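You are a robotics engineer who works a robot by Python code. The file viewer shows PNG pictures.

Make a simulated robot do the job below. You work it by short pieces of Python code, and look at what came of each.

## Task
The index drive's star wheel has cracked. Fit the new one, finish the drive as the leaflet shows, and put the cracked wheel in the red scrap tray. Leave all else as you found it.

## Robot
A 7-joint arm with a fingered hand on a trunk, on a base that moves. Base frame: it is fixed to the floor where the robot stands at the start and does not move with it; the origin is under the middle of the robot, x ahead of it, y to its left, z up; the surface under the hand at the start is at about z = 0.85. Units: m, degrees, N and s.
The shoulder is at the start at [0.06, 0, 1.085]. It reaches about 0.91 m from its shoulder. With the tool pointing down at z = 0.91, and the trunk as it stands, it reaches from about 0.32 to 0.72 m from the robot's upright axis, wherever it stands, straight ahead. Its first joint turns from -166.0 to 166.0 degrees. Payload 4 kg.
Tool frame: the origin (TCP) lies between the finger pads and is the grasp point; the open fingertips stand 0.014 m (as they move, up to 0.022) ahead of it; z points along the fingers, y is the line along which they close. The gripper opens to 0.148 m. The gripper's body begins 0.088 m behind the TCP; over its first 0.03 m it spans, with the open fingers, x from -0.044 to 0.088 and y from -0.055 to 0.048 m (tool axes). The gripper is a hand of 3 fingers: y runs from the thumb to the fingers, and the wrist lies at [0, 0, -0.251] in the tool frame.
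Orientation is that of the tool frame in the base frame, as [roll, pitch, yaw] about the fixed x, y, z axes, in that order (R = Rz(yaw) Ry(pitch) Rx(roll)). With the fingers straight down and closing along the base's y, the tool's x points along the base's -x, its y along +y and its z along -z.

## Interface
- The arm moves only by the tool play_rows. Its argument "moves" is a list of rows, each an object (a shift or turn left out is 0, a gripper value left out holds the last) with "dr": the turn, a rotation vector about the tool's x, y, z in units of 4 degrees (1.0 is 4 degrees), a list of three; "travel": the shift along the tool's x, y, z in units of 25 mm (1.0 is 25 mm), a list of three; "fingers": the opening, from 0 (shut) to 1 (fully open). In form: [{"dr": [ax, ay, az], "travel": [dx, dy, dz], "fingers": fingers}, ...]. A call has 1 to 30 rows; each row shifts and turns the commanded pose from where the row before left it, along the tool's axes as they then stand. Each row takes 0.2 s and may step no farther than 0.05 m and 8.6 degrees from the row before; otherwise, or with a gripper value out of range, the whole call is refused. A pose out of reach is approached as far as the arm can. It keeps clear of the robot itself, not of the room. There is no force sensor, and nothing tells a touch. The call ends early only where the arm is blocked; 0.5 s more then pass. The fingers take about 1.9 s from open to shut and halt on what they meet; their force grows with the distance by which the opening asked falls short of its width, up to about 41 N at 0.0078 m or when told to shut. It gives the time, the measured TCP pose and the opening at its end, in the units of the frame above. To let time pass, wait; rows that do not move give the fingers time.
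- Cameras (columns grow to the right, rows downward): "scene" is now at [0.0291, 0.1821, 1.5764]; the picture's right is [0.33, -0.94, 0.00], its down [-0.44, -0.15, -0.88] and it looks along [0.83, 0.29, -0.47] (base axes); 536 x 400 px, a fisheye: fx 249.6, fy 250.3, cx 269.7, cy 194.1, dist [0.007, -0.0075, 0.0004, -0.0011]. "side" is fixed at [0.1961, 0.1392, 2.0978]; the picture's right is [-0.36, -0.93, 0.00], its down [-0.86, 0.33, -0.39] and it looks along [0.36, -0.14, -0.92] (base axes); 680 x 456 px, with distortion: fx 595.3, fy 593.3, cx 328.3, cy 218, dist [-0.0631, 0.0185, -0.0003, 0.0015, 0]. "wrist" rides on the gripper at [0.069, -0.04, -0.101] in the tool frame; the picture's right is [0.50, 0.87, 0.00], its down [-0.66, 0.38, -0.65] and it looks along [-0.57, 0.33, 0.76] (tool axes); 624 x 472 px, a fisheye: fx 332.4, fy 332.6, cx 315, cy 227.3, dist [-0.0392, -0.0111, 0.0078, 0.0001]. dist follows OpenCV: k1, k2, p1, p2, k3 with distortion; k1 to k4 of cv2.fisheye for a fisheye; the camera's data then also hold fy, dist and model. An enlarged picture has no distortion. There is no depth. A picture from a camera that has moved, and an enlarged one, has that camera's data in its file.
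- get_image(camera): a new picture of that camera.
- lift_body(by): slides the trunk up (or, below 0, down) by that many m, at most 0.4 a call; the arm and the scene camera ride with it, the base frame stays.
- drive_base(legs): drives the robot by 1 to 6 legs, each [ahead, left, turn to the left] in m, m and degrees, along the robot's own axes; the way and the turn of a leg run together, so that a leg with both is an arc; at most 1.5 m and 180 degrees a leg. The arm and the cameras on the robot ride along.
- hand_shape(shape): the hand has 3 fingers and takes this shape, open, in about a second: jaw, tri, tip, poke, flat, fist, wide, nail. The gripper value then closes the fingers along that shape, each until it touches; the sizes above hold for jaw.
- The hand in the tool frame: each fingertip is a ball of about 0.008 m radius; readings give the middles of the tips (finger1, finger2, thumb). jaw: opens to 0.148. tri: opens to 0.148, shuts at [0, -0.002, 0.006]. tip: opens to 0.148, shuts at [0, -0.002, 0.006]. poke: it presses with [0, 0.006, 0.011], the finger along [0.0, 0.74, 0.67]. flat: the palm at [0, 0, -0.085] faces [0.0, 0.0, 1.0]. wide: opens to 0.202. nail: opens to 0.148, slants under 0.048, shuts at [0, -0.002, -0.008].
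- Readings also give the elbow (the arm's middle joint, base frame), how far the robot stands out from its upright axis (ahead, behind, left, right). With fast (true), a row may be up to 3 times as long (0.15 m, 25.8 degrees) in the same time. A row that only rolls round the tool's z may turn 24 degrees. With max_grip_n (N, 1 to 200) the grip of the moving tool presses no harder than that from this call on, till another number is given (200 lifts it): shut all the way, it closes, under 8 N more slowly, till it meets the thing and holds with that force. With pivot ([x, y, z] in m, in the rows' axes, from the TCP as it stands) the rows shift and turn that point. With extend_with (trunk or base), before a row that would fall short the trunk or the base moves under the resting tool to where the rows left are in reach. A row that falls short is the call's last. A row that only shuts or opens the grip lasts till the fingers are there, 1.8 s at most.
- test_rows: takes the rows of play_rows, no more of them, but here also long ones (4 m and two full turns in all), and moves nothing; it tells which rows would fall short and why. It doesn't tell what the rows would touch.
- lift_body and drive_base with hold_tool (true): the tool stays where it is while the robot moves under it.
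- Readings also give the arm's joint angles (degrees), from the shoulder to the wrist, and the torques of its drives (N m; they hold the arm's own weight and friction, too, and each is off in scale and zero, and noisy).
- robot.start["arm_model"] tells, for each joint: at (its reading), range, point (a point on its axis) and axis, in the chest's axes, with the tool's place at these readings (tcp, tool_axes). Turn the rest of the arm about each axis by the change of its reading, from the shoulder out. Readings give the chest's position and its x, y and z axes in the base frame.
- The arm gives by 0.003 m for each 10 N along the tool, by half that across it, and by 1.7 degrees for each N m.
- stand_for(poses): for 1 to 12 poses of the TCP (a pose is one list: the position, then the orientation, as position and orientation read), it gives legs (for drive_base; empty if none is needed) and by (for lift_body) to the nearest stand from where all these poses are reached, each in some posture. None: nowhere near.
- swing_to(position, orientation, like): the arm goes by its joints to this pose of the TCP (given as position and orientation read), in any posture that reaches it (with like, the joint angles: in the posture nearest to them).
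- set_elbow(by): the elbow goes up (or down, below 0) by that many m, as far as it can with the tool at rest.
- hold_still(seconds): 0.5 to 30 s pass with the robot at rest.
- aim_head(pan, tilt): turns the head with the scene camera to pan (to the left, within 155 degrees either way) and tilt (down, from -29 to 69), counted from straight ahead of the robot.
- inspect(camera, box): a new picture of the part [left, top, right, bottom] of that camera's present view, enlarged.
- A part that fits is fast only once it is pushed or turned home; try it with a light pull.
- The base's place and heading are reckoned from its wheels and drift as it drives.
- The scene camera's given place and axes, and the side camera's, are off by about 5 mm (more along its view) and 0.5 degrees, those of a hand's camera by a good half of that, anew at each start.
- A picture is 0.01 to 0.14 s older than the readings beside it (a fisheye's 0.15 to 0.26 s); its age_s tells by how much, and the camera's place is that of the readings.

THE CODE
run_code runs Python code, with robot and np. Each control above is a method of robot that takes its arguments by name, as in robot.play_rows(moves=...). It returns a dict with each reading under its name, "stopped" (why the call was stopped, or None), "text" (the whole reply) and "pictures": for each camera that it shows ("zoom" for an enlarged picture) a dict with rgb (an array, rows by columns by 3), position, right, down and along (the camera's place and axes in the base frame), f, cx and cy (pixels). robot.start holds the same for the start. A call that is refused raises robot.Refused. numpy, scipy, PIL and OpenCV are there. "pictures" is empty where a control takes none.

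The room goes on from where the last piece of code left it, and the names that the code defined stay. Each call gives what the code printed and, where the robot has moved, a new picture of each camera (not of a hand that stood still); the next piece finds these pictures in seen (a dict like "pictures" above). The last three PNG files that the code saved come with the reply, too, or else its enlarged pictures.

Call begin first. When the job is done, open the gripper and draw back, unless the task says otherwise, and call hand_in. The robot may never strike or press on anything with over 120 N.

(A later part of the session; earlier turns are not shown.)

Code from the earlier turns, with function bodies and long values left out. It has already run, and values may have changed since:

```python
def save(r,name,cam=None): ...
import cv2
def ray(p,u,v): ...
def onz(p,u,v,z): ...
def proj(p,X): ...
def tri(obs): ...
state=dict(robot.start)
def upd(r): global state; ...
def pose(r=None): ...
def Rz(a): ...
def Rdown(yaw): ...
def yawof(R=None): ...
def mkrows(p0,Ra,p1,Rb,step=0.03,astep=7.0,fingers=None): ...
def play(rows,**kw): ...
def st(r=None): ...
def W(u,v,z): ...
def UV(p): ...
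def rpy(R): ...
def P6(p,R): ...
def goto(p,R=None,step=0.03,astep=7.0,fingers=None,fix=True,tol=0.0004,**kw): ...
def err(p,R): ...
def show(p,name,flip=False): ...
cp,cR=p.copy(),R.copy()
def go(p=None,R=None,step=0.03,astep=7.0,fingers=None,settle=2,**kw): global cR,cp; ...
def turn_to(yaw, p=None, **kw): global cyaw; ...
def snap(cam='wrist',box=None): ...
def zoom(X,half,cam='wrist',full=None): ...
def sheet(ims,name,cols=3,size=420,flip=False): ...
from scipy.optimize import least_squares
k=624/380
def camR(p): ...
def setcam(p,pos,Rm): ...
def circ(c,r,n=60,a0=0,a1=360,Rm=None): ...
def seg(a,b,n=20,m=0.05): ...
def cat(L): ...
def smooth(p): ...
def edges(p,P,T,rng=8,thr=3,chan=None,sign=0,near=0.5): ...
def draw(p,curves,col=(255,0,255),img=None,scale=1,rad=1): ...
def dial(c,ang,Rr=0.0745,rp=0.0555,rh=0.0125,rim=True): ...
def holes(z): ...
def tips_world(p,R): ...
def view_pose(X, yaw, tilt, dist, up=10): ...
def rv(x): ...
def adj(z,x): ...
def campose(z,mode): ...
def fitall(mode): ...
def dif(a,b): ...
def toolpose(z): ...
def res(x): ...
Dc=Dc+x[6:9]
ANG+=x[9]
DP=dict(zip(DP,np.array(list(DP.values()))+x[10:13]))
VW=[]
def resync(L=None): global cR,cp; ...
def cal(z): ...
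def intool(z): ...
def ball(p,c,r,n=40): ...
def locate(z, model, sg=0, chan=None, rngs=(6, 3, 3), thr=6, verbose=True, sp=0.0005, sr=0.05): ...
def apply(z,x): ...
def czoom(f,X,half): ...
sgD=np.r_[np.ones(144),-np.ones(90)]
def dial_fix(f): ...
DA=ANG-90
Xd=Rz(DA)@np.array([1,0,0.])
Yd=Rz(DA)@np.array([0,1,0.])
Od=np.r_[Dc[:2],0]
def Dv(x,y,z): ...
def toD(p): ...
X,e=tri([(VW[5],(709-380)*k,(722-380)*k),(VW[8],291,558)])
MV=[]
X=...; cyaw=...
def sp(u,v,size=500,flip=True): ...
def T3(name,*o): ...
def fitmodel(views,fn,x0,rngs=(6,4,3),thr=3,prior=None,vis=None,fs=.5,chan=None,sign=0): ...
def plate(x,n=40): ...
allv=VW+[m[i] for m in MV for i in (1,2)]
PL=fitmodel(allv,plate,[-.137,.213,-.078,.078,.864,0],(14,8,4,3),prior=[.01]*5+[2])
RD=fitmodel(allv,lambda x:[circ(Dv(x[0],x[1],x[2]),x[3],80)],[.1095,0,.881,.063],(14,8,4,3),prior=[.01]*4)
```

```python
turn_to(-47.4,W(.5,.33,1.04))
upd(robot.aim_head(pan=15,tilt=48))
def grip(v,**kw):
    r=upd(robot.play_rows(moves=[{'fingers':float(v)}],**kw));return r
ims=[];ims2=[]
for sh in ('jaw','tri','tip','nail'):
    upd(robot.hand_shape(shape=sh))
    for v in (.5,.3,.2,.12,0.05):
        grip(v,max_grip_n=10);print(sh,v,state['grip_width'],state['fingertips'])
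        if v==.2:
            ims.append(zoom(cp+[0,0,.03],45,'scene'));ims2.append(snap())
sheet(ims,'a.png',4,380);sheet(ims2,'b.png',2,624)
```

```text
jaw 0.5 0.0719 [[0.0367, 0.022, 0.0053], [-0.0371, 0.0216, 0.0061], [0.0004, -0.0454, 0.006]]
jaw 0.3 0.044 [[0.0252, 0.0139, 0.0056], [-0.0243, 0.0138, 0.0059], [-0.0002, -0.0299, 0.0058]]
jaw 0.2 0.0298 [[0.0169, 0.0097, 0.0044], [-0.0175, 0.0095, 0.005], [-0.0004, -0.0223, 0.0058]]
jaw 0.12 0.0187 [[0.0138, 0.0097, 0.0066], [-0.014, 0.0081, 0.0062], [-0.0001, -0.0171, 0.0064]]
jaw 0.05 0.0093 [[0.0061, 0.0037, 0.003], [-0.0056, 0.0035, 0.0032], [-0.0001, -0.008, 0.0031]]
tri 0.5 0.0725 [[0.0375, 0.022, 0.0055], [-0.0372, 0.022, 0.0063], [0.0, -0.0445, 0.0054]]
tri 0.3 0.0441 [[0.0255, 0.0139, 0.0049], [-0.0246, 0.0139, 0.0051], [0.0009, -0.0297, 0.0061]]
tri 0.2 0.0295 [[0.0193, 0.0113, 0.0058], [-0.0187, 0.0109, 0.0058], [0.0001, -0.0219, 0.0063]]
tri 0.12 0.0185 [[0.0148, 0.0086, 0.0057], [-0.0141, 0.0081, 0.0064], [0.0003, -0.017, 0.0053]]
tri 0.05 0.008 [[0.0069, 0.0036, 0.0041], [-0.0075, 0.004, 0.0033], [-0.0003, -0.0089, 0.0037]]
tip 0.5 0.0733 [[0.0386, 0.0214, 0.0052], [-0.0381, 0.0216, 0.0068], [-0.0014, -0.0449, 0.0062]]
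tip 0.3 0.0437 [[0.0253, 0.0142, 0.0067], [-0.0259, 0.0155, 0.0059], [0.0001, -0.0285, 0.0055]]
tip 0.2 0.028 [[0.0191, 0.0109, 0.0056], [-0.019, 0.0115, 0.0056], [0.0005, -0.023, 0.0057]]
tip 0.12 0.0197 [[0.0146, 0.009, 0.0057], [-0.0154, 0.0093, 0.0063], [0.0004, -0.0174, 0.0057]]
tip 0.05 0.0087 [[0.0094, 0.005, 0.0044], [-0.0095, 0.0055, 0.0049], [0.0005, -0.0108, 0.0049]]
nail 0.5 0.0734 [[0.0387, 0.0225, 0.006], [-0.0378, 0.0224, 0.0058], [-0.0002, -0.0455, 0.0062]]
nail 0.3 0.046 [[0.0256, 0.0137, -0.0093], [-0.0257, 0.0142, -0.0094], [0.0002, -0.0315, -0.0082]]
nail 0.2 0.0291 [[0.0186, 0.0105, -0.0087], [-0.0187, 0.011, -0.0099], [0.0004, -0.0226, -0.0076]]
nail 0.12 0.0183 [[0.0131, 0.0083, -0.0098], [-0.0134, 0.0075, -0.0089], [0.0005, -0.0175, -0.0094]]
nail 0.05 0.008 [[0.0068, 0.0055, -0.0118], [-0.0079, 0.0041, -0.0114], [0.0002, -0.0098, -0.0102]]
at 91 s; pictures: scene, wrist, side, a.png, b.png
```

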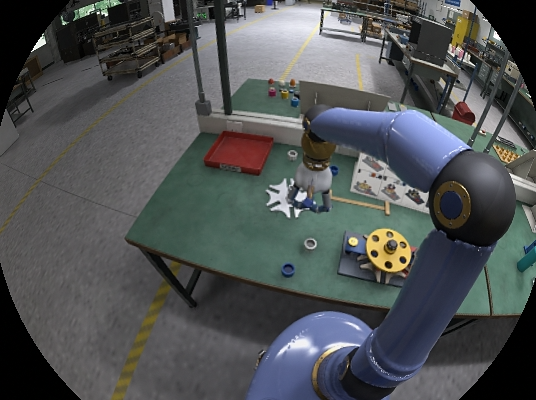

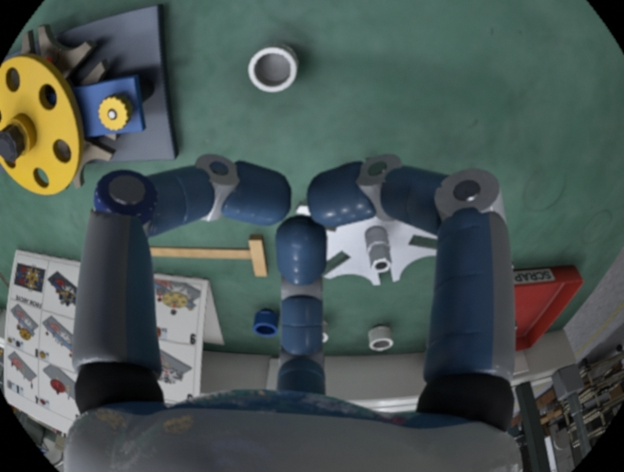

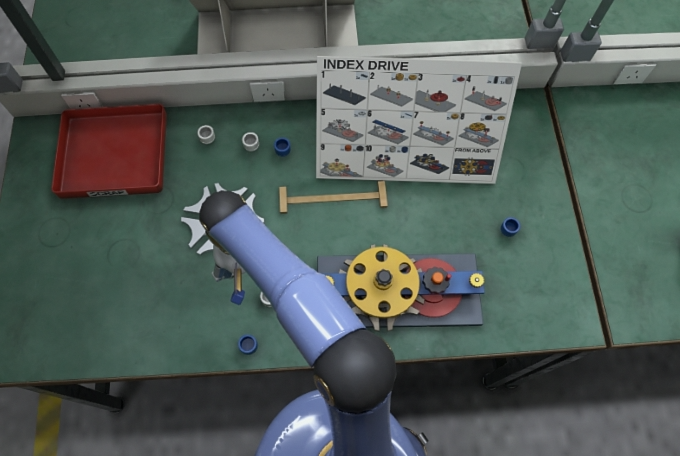

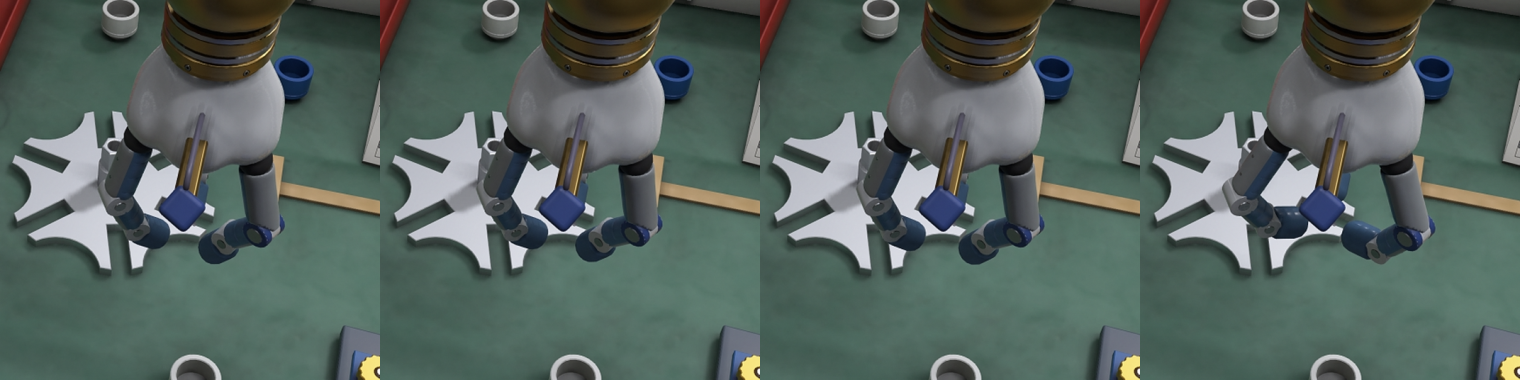

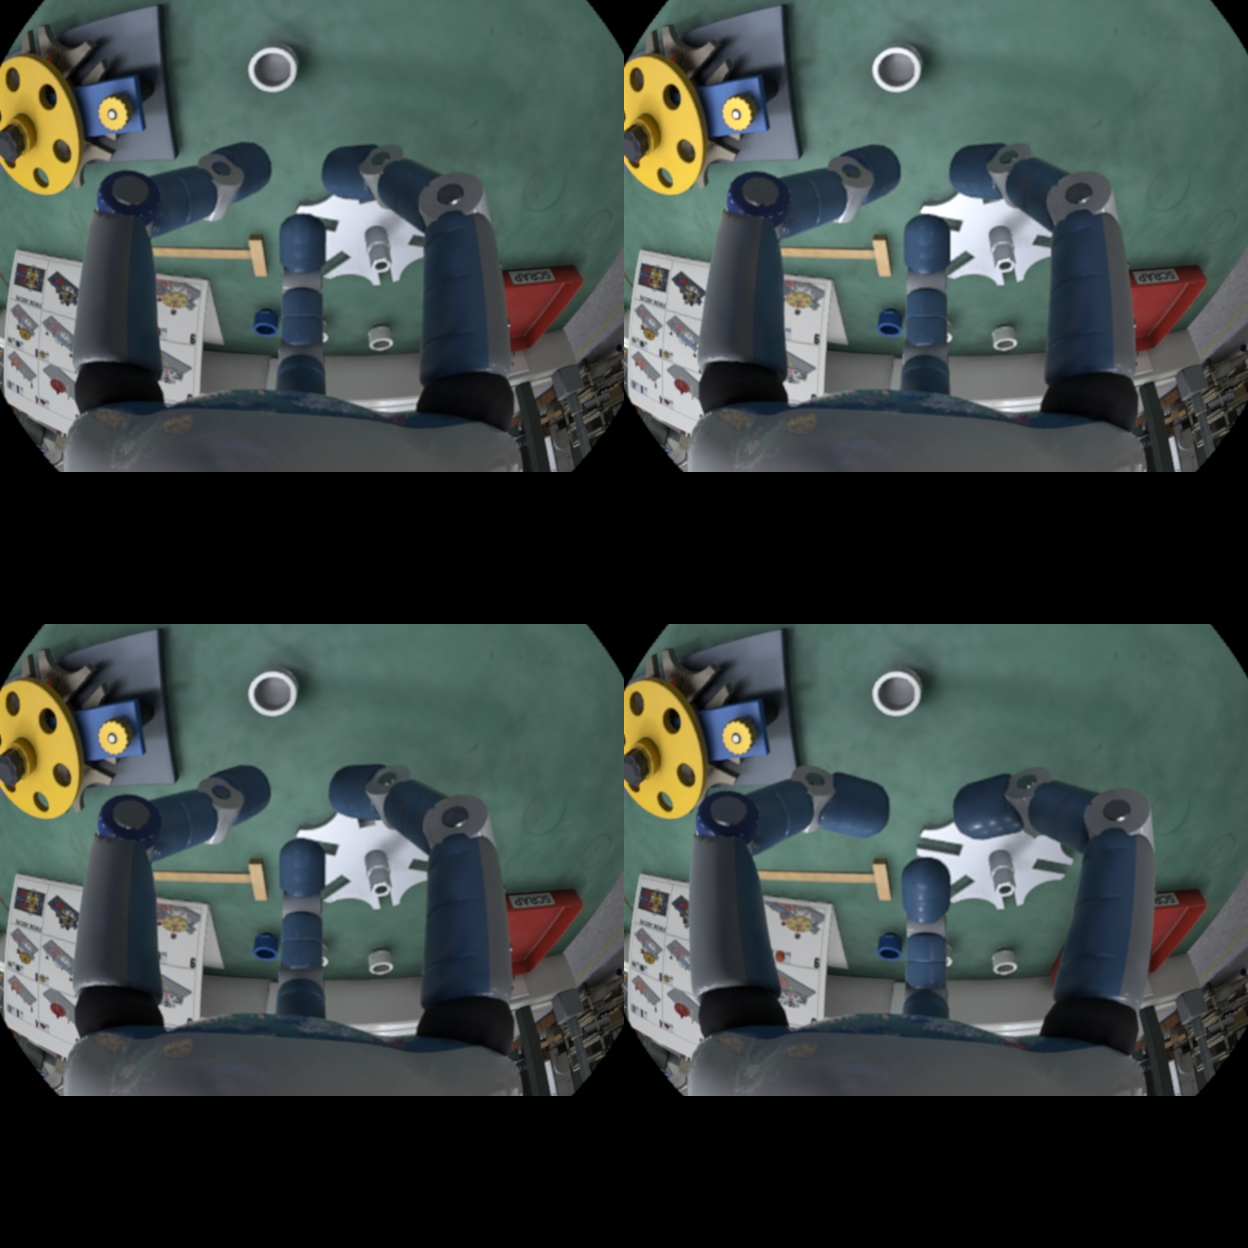

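```python
upd(robot.hand_shape(shape='tri'));print(state['grip_width'])
NS=W(.682,.405,.88);NV=[]
for yaw,p in [(-30,W(.56,.36,1.0)),(-110,W(.60,.47,1.0)),(30,W(.64,.30,1.0))]:
    print(robot.test_rows(moves=mkrows(cp,cR,p,Rdown(yaw),1,170))['text'])
    turn_to(yaw,p);f=cal(snap());NV.append((f,czoom(f,NS,130),czoom(f,NS+[0,0,.01],50)))
sheet([n[1] for n in NV]+[n[2] for n in NV],'a.png',3,500,True);sheet([n[0] for n in NV],'b.png',2,624)
```

```text
0.1402
every row is in reach
fingertips at the last pose, as now bent (base frame): [[0.602, 0.246, 0.994], [0.724, 0.176, 0.993], [0.602, 0.105, 0.993]]
every row is in reach
fingertips at the last pose, as now bent (base frame): [[0.776, 0.321, 0.994], [0.728, 0.188, 0.994], [0.636, 0.297, 0.994]]
every row is in reach
fingertips at the last pose, as now bent (base frame): [[0.62, 0.095, 0.994], [0.742, 0.166, 0.994], [0.742, 0.024, 0.993]]
at 101 s; pictures: scene, wrist, side, a.png, b.png
```

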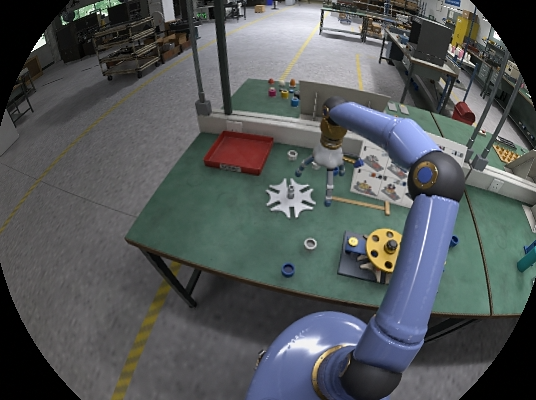

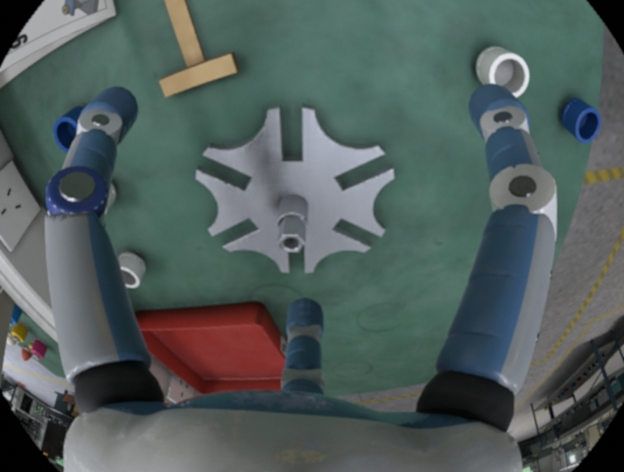

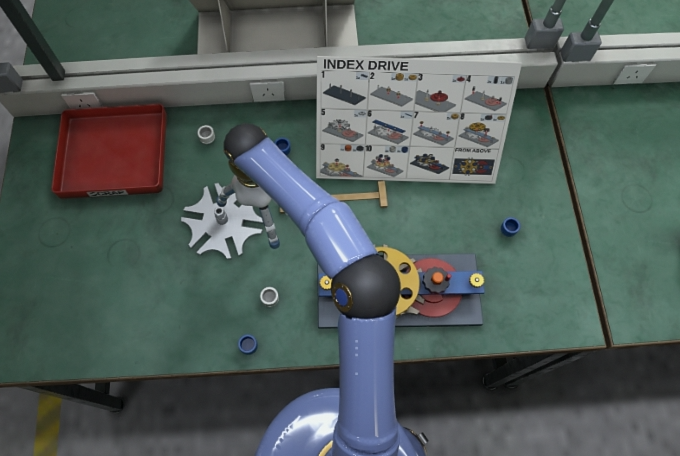

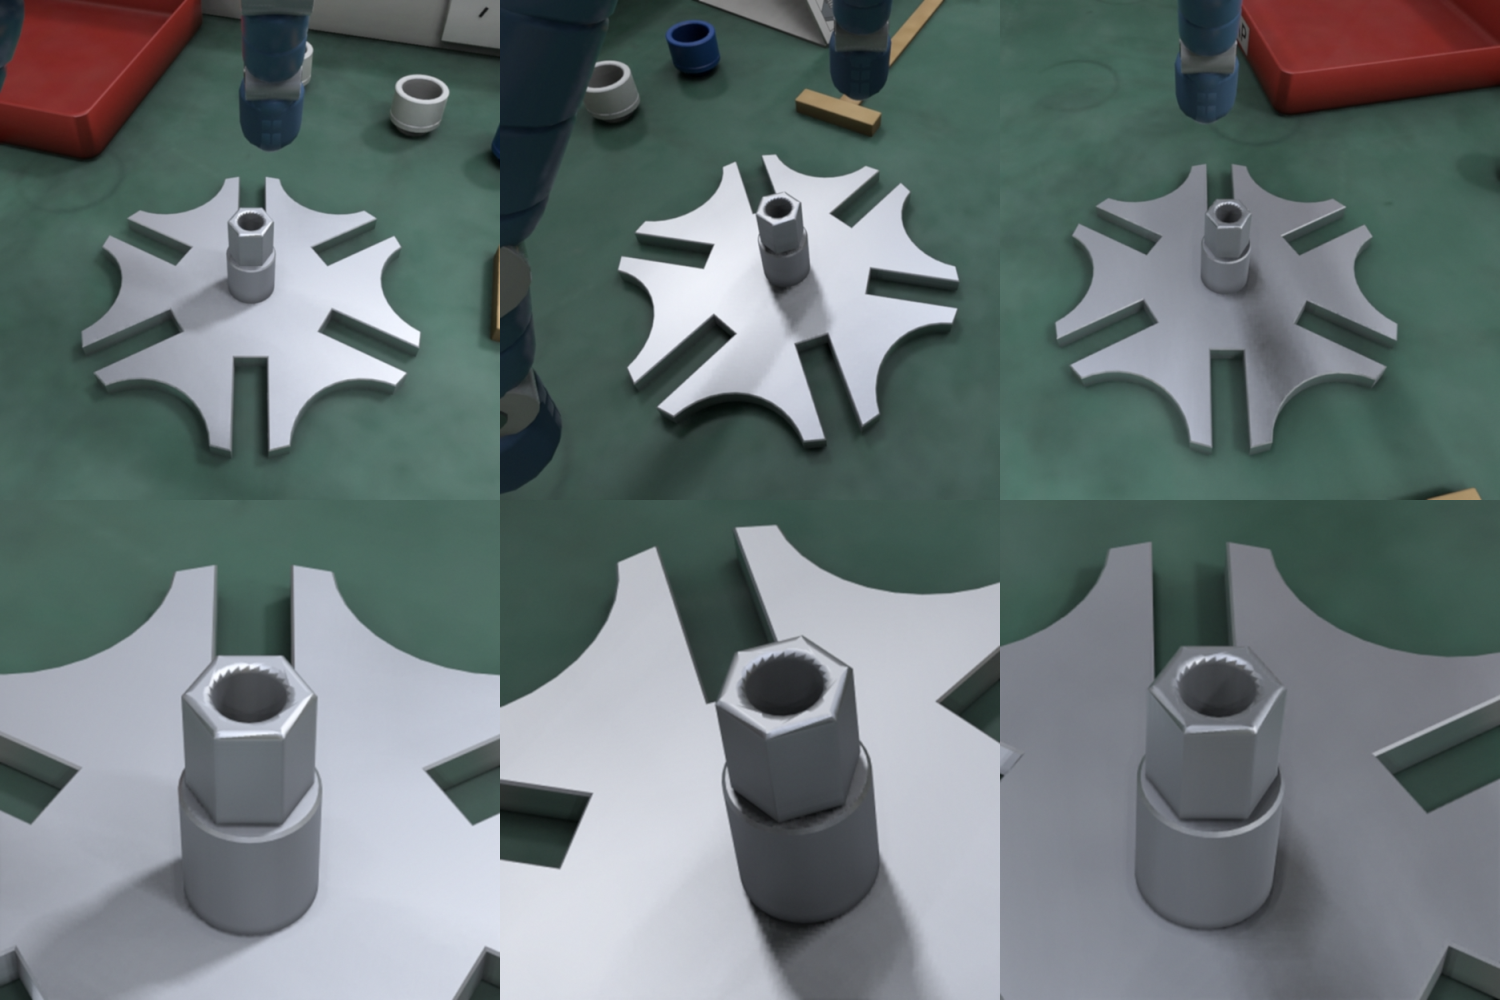

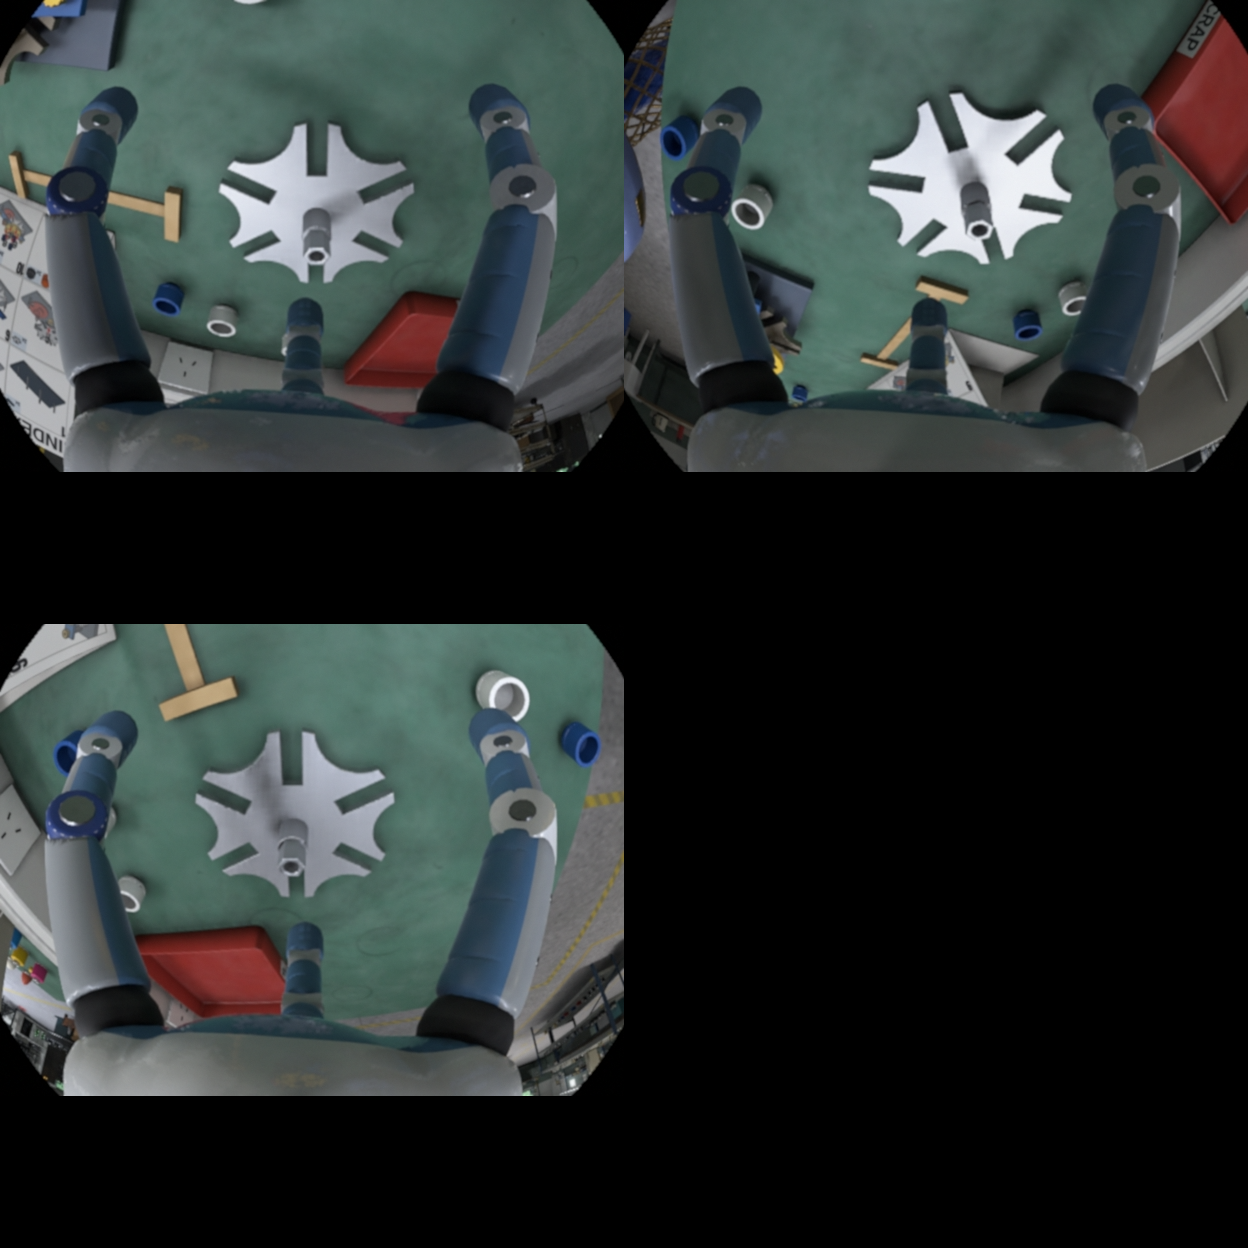

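```python
def T3w(name,*o):
    X,e=tri([(p,)+sp(u,v) for p,u,v in o]);print(name,UV(X),e);return X
Ntop=T3w('hub top',(NV[0][2],249,692),(NV[1][2],784,684),(NV[2][2],1217,685))
Na=T3w('slot end corner',(NV[0][1],235,357),(NV[2][1],1157,322))
Nb=T3w('slot end corner',(NV[0][1],267,357),(NV[2][1],1142,301)) 
Nb=T3w('slot end corner',(NV[0][1],267,357),(NV[2][1],1157,322)) 
def star(c,ang,w=.0075,ri=.047,ro=.095,Rm=None,n=12):
    L=[];Rm=np.eye(3) if Rm is None else Rm
    for i in range(6):
        M=Rm@Rz(ang+60*i);q=lambda x,y:np.array(c)+M@np.array([x,y,0])
        L+=[seg(q(ri,-w),q(ri,w),5,.2),seg(q(ri,w),q(ro,w),n,.08),seg(q(ro,-w),q(ri,-w),n,.08)]
    return L
for z in (.858,.862):
    a=onz(NV[0][1],*sp(235,357),z);b=onz(NV[0][1],*sp(267,357),z);c=onz(NV[0][1],*sp(269,449),z);print(z,UV(a),UV(b),UV(c),np.linalg.norm(((a+b)/2-Ntop)[:2]),np.linalg.norm(a-b),np.degrees(np.arctan2(*(c-b)[[1,0]])),np.linalg.norm((c-Ntop)[:2]))
print(state['text'])
```

```text
hub top [0.6763 0.4039 0.9091] [0.0012, 0.0011, 0.0001]
slot end corner [0.6385 0.3983 0.839 ] [0.0041, 0.0041]
slot end corner [0.6266 0.3807 0.8772] [0.0029, 0.0029]
slot end corner [0.6348 0.3815 0.8592] [0.0001, 0.0001]
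0.858 [0.6308 0.3973 0.858 ] [0.6356 0.3818 0.858 ] [0.5895 0.3673 0.858 ] 0.0454236796461584 0.016258221835132265 -179.94979322197983 0.094219808703669
0.862 [0.6285 0.3964 0.862 ] [0.6332 0.3811 0.862 ] [0.5878 0.3669 0.862 ] 0.04791525728195491 0.015990869422189084 -179.94979322197986 0.09589757253215417
time: 100.7
position: [0.7011, 0.0963, 0.9992]
orientation: [179.8, 0.0, -150.0]
grip_width: 0.1464
shape: tri
fingertips: [[0.0707, 0.0405, 0.0065], [-0.071, 0.0408, 0.0059], [-0.0004, -0.0819, 0.0061]]
joint angles: [9.2, 44.0, 44.9, 74.2, -30.4, 73.8, -101.8]
joint torques: [0.24, -23.63, 3.5, -7.27, 0.06, 0.06, -0.06]
elbow: [0.3903, 0.0158, 1.3099]
joints allow a turn about the tool's z of: [320.0, -80.0]
trunk travel left (down, up): [-0.52, 0.07]
robot x, y, heading: [0.0945, 0.1199, -17.7]
stands out: [0.656, 0.35, 0.34, 0.314]
chest position: [0.0981, 0.122, 1.0858]
chest axes: [[0.9534, -0.3017, -0.0001], [0.3017, 0.9534, -0.0001], [0.0001, 0.0001, 1.0]]
head pan, tilt: [15.1, 48.1]
at 101 s; pictures: none, as the robot has not moved
```

```python
N0=Ntop.copy()
xs=fitmodel([n[1] for n in NV],lambda x:star(x[:3],x[3],x[4],x[5],x[6]),[N0[0],N0[1],.860,0,.008,.047,.095],(8,5,3),prior=[.01]*3+[5,.002,.003,1e-4])
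NSc=xs[:3].copy();NSang=xs[3];SP=dict(w=xs[4],ri=xs[5],ro=.095);print(UV(NSc))
def hexa(c,ang,af,Rm=None,n=6):
    Rm=np.eye(3) if Rm is None else Rm;r=af/np.sqrt(3);v=[np.array(c)+Rm@Rz(ang+30+60*i)@np.array([r,0,0]) for i in range(6)]
    return [seg(v[i],v[(i+1)%6],n,.15) for i in range(6)]
ims=[draw(n[1],star(NSc,NSang,**SP),rad=1.3) for n in NV]
c=lambda z:np.r_[NSc[:2],z]
ims+=[draw(n[2],hexa(c(.909),NSang,.019)+[circ(c(.909),.0062,30),circ(c(.887),.012,40),circ(c(.860),.012,40)],rad=1.5) for n in NV]
sheet(ims,'a.png',3,520,True)
# wooden rest
for n,(u,v) in dict(a=(166,188),b=(181,189),c=(179,239),d=(167,237)).items(): print(n,[UV(onz(NV[0][0],u,v,z)) for z in (.862,.866)])
HV=czoom(NV[2][0],W(.72,.255,.86),70);show(HV,'b.png',True)
```

```text
fit n 427 med 0.49 inl 0.66 [ 0.7662  0.1831  0.8569 -0.4578  0.0085  0.0459  0.095 ]
[0.6764 0.4039 0.8569]
a [array([0.6808, 0.2575, 0.862 ]), array([0.6776, 0.2589, 0.866 ])]
b [array([0.6779, 0.2728, 0.862 ]), array([0.6748, 0.274 , 0.866 ])]
c [array([0.7436, 0.273 , 0.862 ]), array([0.7393, 0.2741, 0.866 ])]
d [array([0.7451, 0.259 , 0.862 ]), array([0.7408, 0.2604, 0.866 ])]
at 101 s; pictures: a.png, b.png
```

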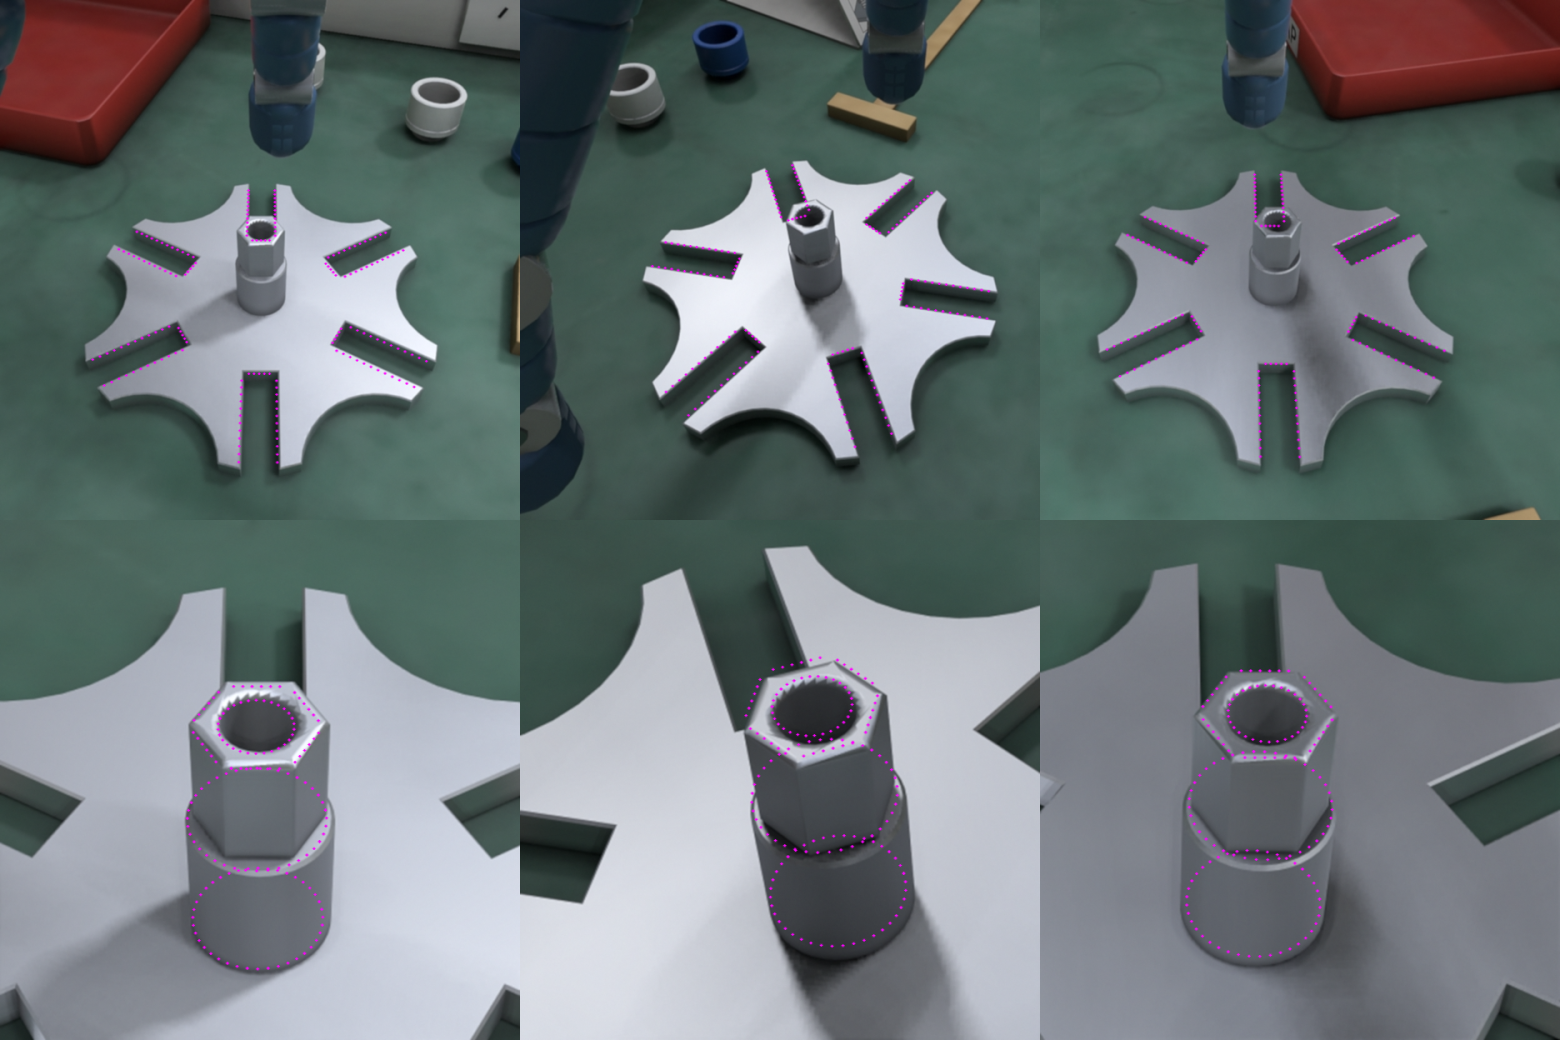

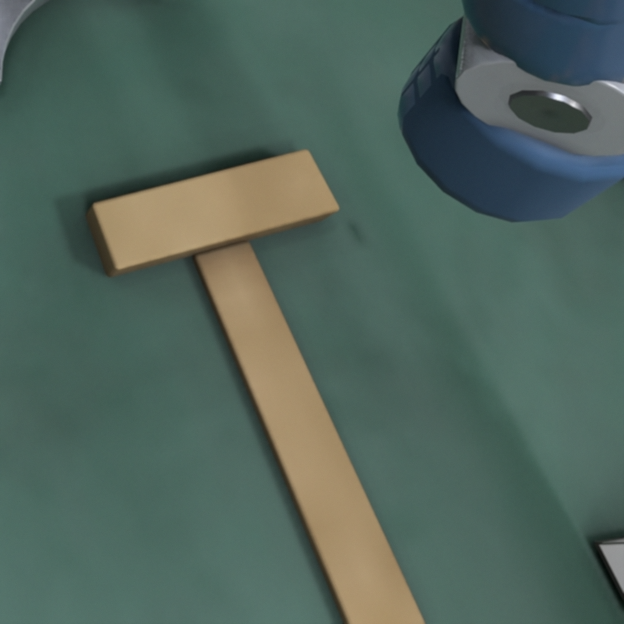

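```python
ZT=.850
def fv(d): return d/.148
def bigzoom(f,P,maxhalf=170):
    uv=proj(f,P);H,Wd=f['rgb'].shape[:2];m=(uv[:,0]>90)&(uv[:,0]<Wd-90)&(uv[:,1]>-5)&(uv[:,1]<340)
    uv=uv[m];lo=uv.min(0)-8;hi=uv.max(0)+8;c=(lo+hi)/2;half=min(maxhalf,max(hi-lo)/2)
    u=np.clip(c[0],half,Wd-half);v=np.clip(c[1],half,H-half)
    return cal(snap('wrist',[u-half,v-half,u+half,v+half]))
def fix_dial(verbose=False):
    f=cal(snap());M=cat(dial(Dc,ANG,**DP));z=bigzoom(f,M[0]);x=locate(z,M,sgD,[.6,.6,-.5],(12,6,3,3),8,verbose,.001,.12)
    return apply(z,x),apply(f,x),x
def servo(tgt,fixer,tol=.0004,n=4,zfix=True,gain=.8):
    for i in range(n+1):
        z,f,x=fixer();e=np.array(tgt)-z['p']
        if not zfix:e[2]=0
        print(' servo e',np.round(e*1000,2),'tilt',np.round(np.degrees(z['R'][:2,2]),2),'corr',np.round(x[:3]*1000,1),np.round(np.degrees(x[3:]),2))
        if (np.linalg.norm(e[:2])<tol and abs(e[2])<2*tol) or i==n: break
        go(cp+e*gain,settle=3)
    return z,f
turn_to(-50,Dv(0,0,1.03));grip(fv(.055),max_grip_n=20)
print(state['joint angles'],state['elbow'])
go(Dv(0,0,.985))
z,f=servo(Dv(0,0,.985),fix_dial)
show(draw(z,dial(Dc,ANG,**DP)),'a.png')
```

```text
[42.1, 9.3, 32.5, 112.3, -5.7, 59.8, -64.6] [0.2129, 0.0423, 1.4129]
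 servo e [ 2.17  0.9  -0.3 ] tilt [0.15 0.07] corr [-0.8 -0.2  0.6] [-0.01  0.08  0.14]
 servo e [-1.02 -0.19  0.36] tilt [0.14 0.01] corr [-0.4 -0.2  0.1] [-0.01  0.1   0.09]
 servo e [-0.21 -0.21  0.53] tilt [0.17 0.03] corr [-0.9 -0.3  0.7] [0.02 0.06 0.07]
at 109 s; pictures: scene, wrist, side, a.png
```

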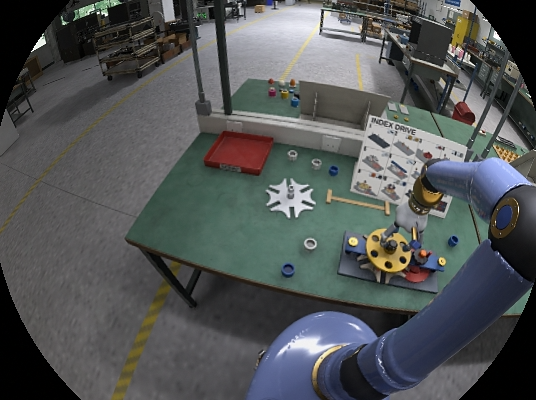

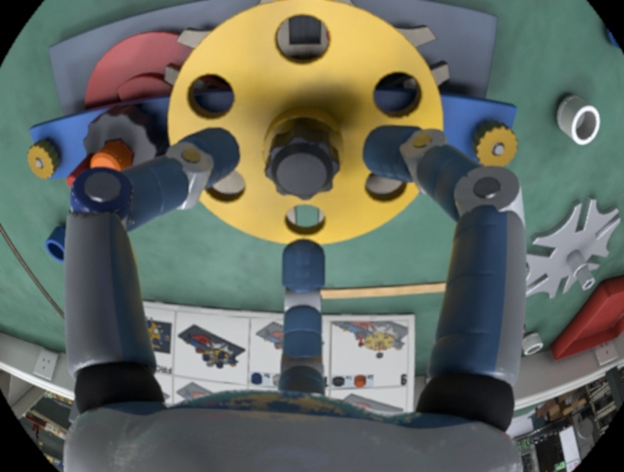

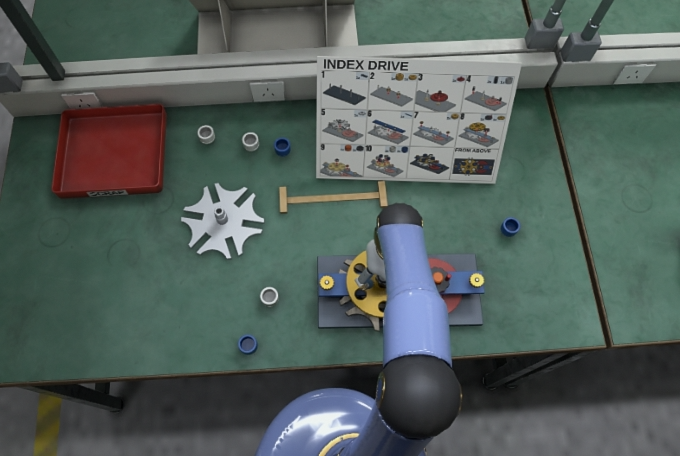

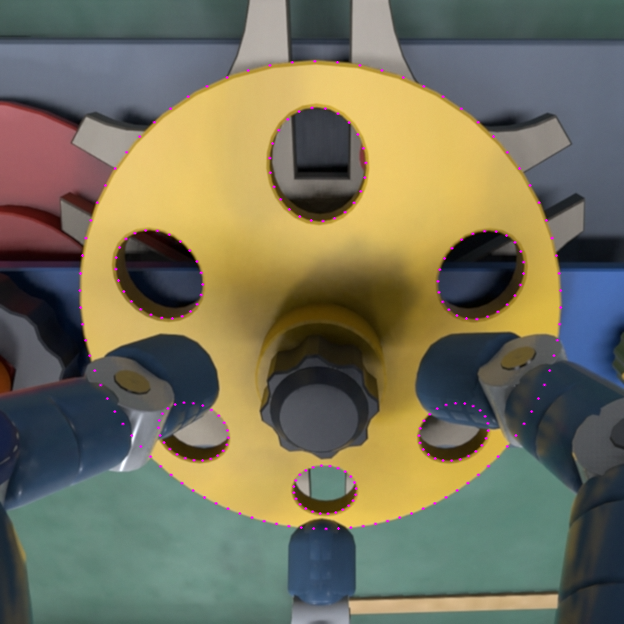

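```python
def ortho(p,c,half,n=500,Rm=None):
    # view of the level plane through c, drive axes (x right, y up)
    g=np.linspace(-half,half,n);xx,yy=np.meshgrid(g,-g)
    ax,ay=(Xd,Yd) if Rm is None else (Rm[:,0],Rm[:,1])
    P=np.array(c)+xx.reshape(-1,1)*ax+yy.reshape(-1,1)*ay
    uv=proj(p,P).reshape(n,n,2).astype(np.float32)
    return cv2.remap(p['rgb'],uv[...,0],uv[...,1],cv2.INTER_CUBIC)
def rings(img,half,rs,col=(255,0,255)):
    n=img.shape[0];img=img.copy()
    for r in rs:
        for t in np.radians(np.arange(0,360,6)): cv2.circle(img,(int((n-1)/2*(1+r/half*np.cos(t))+.5),int((n-1)/2*(1-r/half*np.sin(t))+.5)),1,col,-1)
    cv2.drawMarker(img,(n//2,n//2),col,cv2.MARKER_CROSS,12,1);return img
z,f,x=fix_dial()
K0=apply(czoom(f,Dv(0,0,.952),55),x)
kt=fitmodel([K0,MV[0][3],MV[1][3],MV[2][3]],lambda x:[circ(Dv(x[0],x[1],x[2]),x[3],50)],[0,0,.9625,.0105],(8,5,3),thr=1,prior=[.003]*4)
dh=fitmodel([K0,MV[0][3],MV[1][3],MV[2][3]],lambda x:[circ(Dv(0,0,x[0]),x[1],90)],[.942,.019],(8,5,3),thr=2,prior=[.003]*2)
sheet([draw(K0,[circ(Dv(*kt[:3]),kt[3]),circ(Dv(0,0,dh[0]),dh[1]),circ(Dv(0,0,.9595),.0165),circ(Dv(0,0,.945),.0165)]),rings(ortho(K0,Dv(0,0,.9595),.025),.025,[.015,.0165]),draw(MV[2][3],[circ(Dv(*kt[:3]),kt[3]),circ(Dv(0,0,dh[0]),dh[1]),circ(Dv(0,0,.9595),.0165),circ(Dv(0,0,.945),.0165)])],'a.png',3,520)
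```

```text
fit n 185 med 0.28 inl 0.82 [-0.0001 -0.0001  0.9643  0.0107]
fit n 191 med 0.69 inl 0.65 [0.9434 0.0195]
at 109 s; pictures: a.png
```

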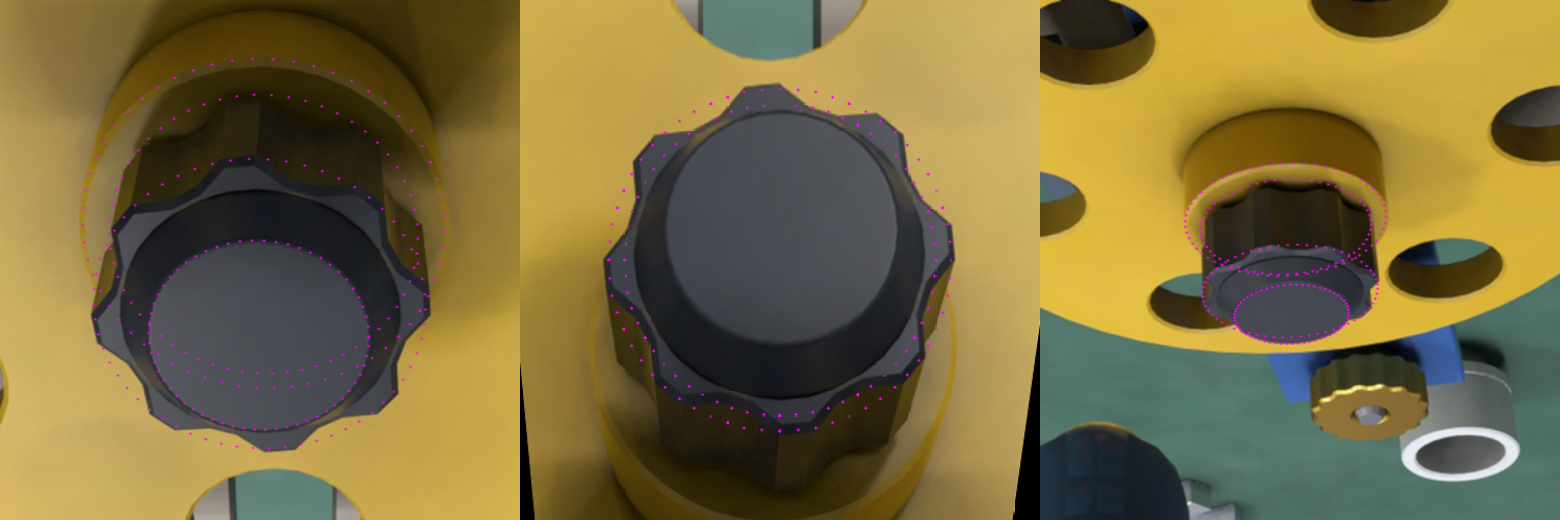

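```python
def info(tag=''):
    p,R=pose();print(tag,'lag',np.round((p-cp)*1000,1),'dyaw %.1f'%((yawof(R)-yawof(cR)+180)%360-180),'w',state['grip_width'],'tq',state['joint torques'],'q7',state['joint angles'][6])
turn_to(-140)
go(cp+[0,0,-.0265],step=.008)
z,f=servo(Dv(0,0,.9585),fix_dial,n=2);info('before')
grip(0,max_grip_n=25);info('gripped');print(state['fingertips'])
A=apply(czoom(f,Dv(0,0,.952),70),fix_dial()[2])
for i in range(3):
    turn_to(cyaw+30,astep=5);info()
z,f,x=fix_dial(True);B=apply(czoom(f,Dv(0,0,.952),70),x)
kt1=fitmodel([B],lambda x:[circ(Dv(0,0,x[0]),.0107,50)],[.9648],(10,5,3),thr=1)
sheet([A,draw(B,[circ(Dv(0,0,kt1[0]),.0107)]),draw(z,dial(Dc,ANG,**DP))],'a.png',3,520)
```

```text
servo e [-0.5  -1.66 -0.27] tilt [-0.02 -0.03] corr [ 0.   0.3 -0. ] [ 0.07 -0.03  0.08]
 servo e [ 0.87 -0.54  0.27] tilt [ 0.04 -0.  ] corr [-0.7  0.3  0.5] [ 0.08 -0.07  0.04]
 servo e [-0.18  0.5   0.51] tilt [0.   0.01] corr [-0.1  0.5  0.1] [ 0.04 -0.1   0.09]
before lag [-0.7 -0.2 -0.3] dyaw 0.2 w 0.0559 tq [0.18, -15.83, 1.0, -6.64, 0.09, 0.03, -0.07] q7 26.2
gripped lag [-0.3 -0.6  0.1] dyaw 0.2 w 0.0304 tq [0.18, -15.62, 1.03, -5.68, 0.13, 0.22, -0.06] q7 26.2
[[0.019, 0.0114, 0.0059], [-0.0192, 0.0109, 0.0059], [0.0001, -0.0238, 0.0064]]
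 lag [-0.7  1.   0.6] dyaw -1.1 w 0.0295 tq [-0.28, -13.59, 1.65, -4.91, -0.09, 0.13, -0.53] q7 -1.2
 lag [3.8 0.6 1.1] dyaw 0.1 w 0.0293 tq [1.81, -12.76, -0.86, -1.42, -0.42, 2.49, -0.05] q7 -30.5
 lag [1.2 5.  1. ] dyaw 0.1 w 0.0299 tq [3.77, -14.87, -3.3, -8.23, -1.82, -0.68, -0.11] q7 -58.5
locate n 178 med 0.14 [ 0.2048 -0.3182  0.3794] [ 0.1126  0.0165 -4.9897]
fit n 42 med 0.49 inl 0.76 [0.9651]
at 123 s; pictures: scene, wrist, side, a.png
```

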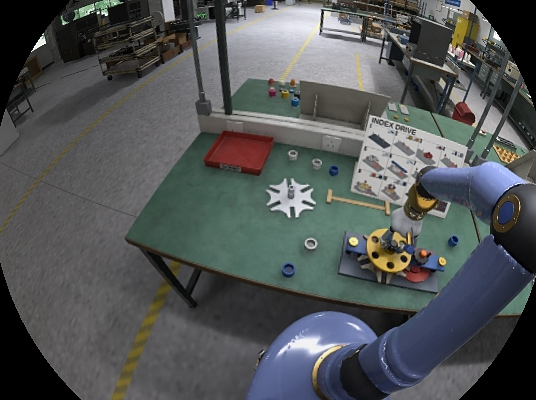

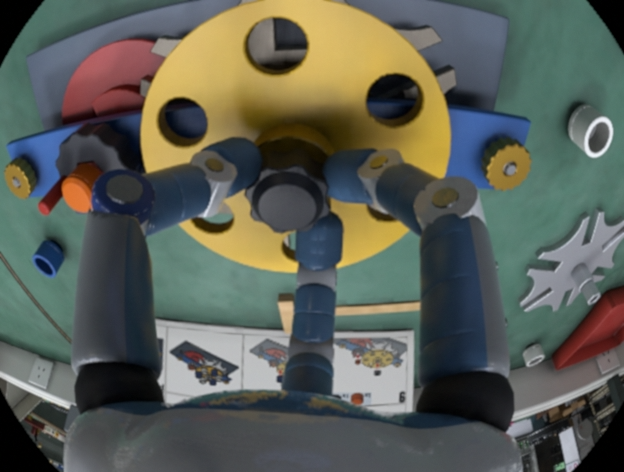

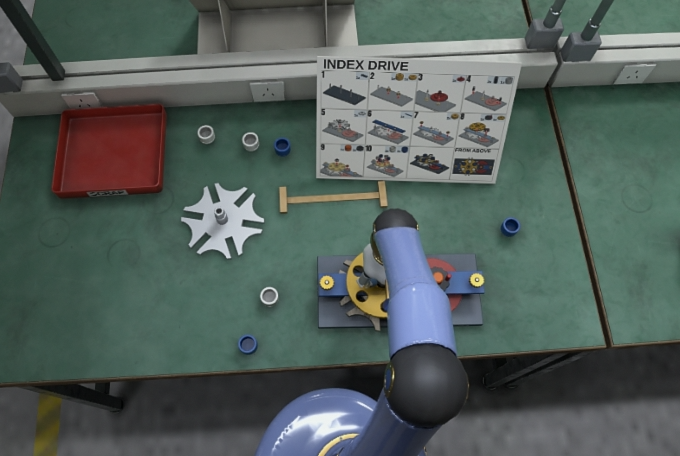

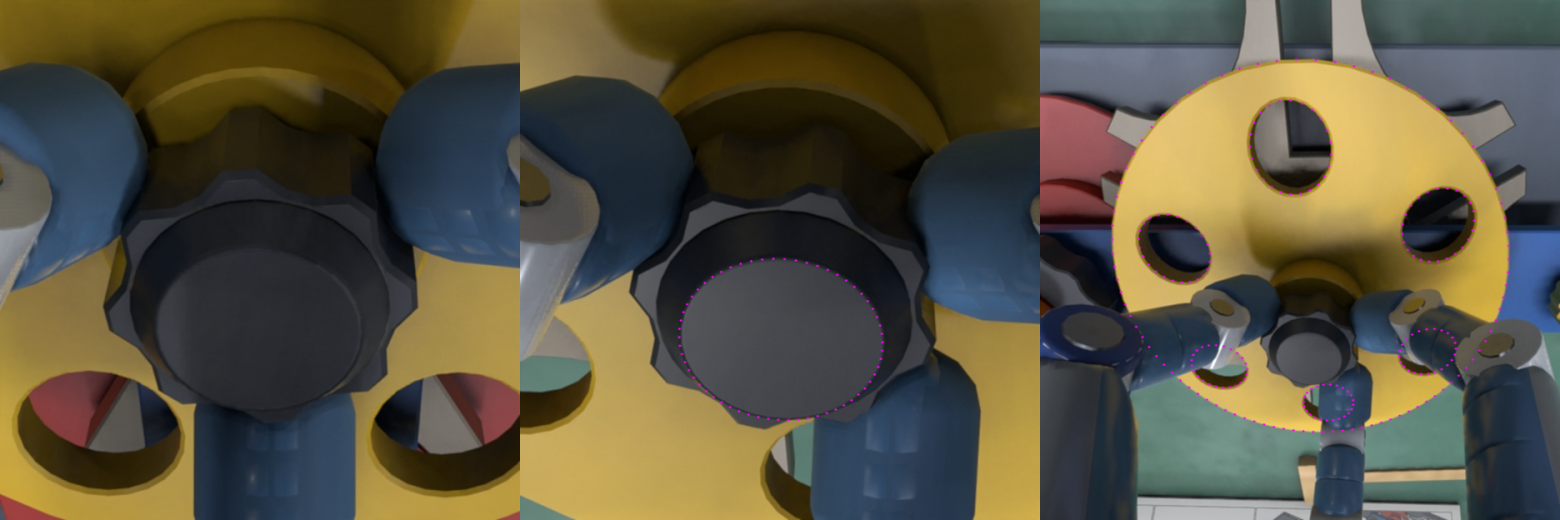

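```python
print(state['fingertips'])
grip(fv(.05));info('open');print(state['fingertips'])
def fix_plate(verbose=False,extra=None,rngs=(8,5,3,3),ret=False):
    f=cal(snap());L=plate(PL)+[circ(Dv(*RD[:3]),RD[3],80)]+(extra or []);M=cat(L)
    z=bigzoom(f,M[0],200);x=locate(z,M,0,None,rngs,2.5,verbose,.001,.12)
    return apply(z,x),apply(f,x),x
z,f,x=fix_plate(True)
B=apply(czoom(f,Dv(0,0,.952),70),x)
kt1=fitmodel([B],lambda x:[circ(Dv(x[1],0,x[0]),.0107,50)],[.9648,0],(10,5,3),thr=1)
sheet([draw(z,plate(PL)+[circ(Dv(*RD[:3]),RD[3],80)]+dial(Dc,ANG,**DP)),rings(ortho(B,Dv(0,0,.9595+kt1[0]-.9643),.025),.025,[.015,.0165])],'a.png',2,624)
S0=snap('side',[305,220,505,350]);show(S0,'b.png')
```

```text
[[0.0138, 0.0102, 0.0049], [-0.0096, 0.0154, 0.004], [-0.0006, -0.026, 0.0063]]
open lag [ 1.6 -0.1  0.8] dyaw 0.0 w 0.0508 tq [0.22, -15.13, 1.54, -6.69, 0.08, 0.03, -0.04] q7 -58.4
[[0.0294, 0.0165, 0.0057], [-0.0292, 0.0174, 0.0058], [-0.0001, -0.0336, 0.006]]
locate n 84 med 0.73 [-1.3395  0.0134 -0.9744] [ 0.0289 -0.1474 -0.0669]
fit n 47 med 0.26 inl 0.98 [ 0.9641 -0.    ]
at 125 s; pictures: scene, wrist, side, a.png, b.png
```

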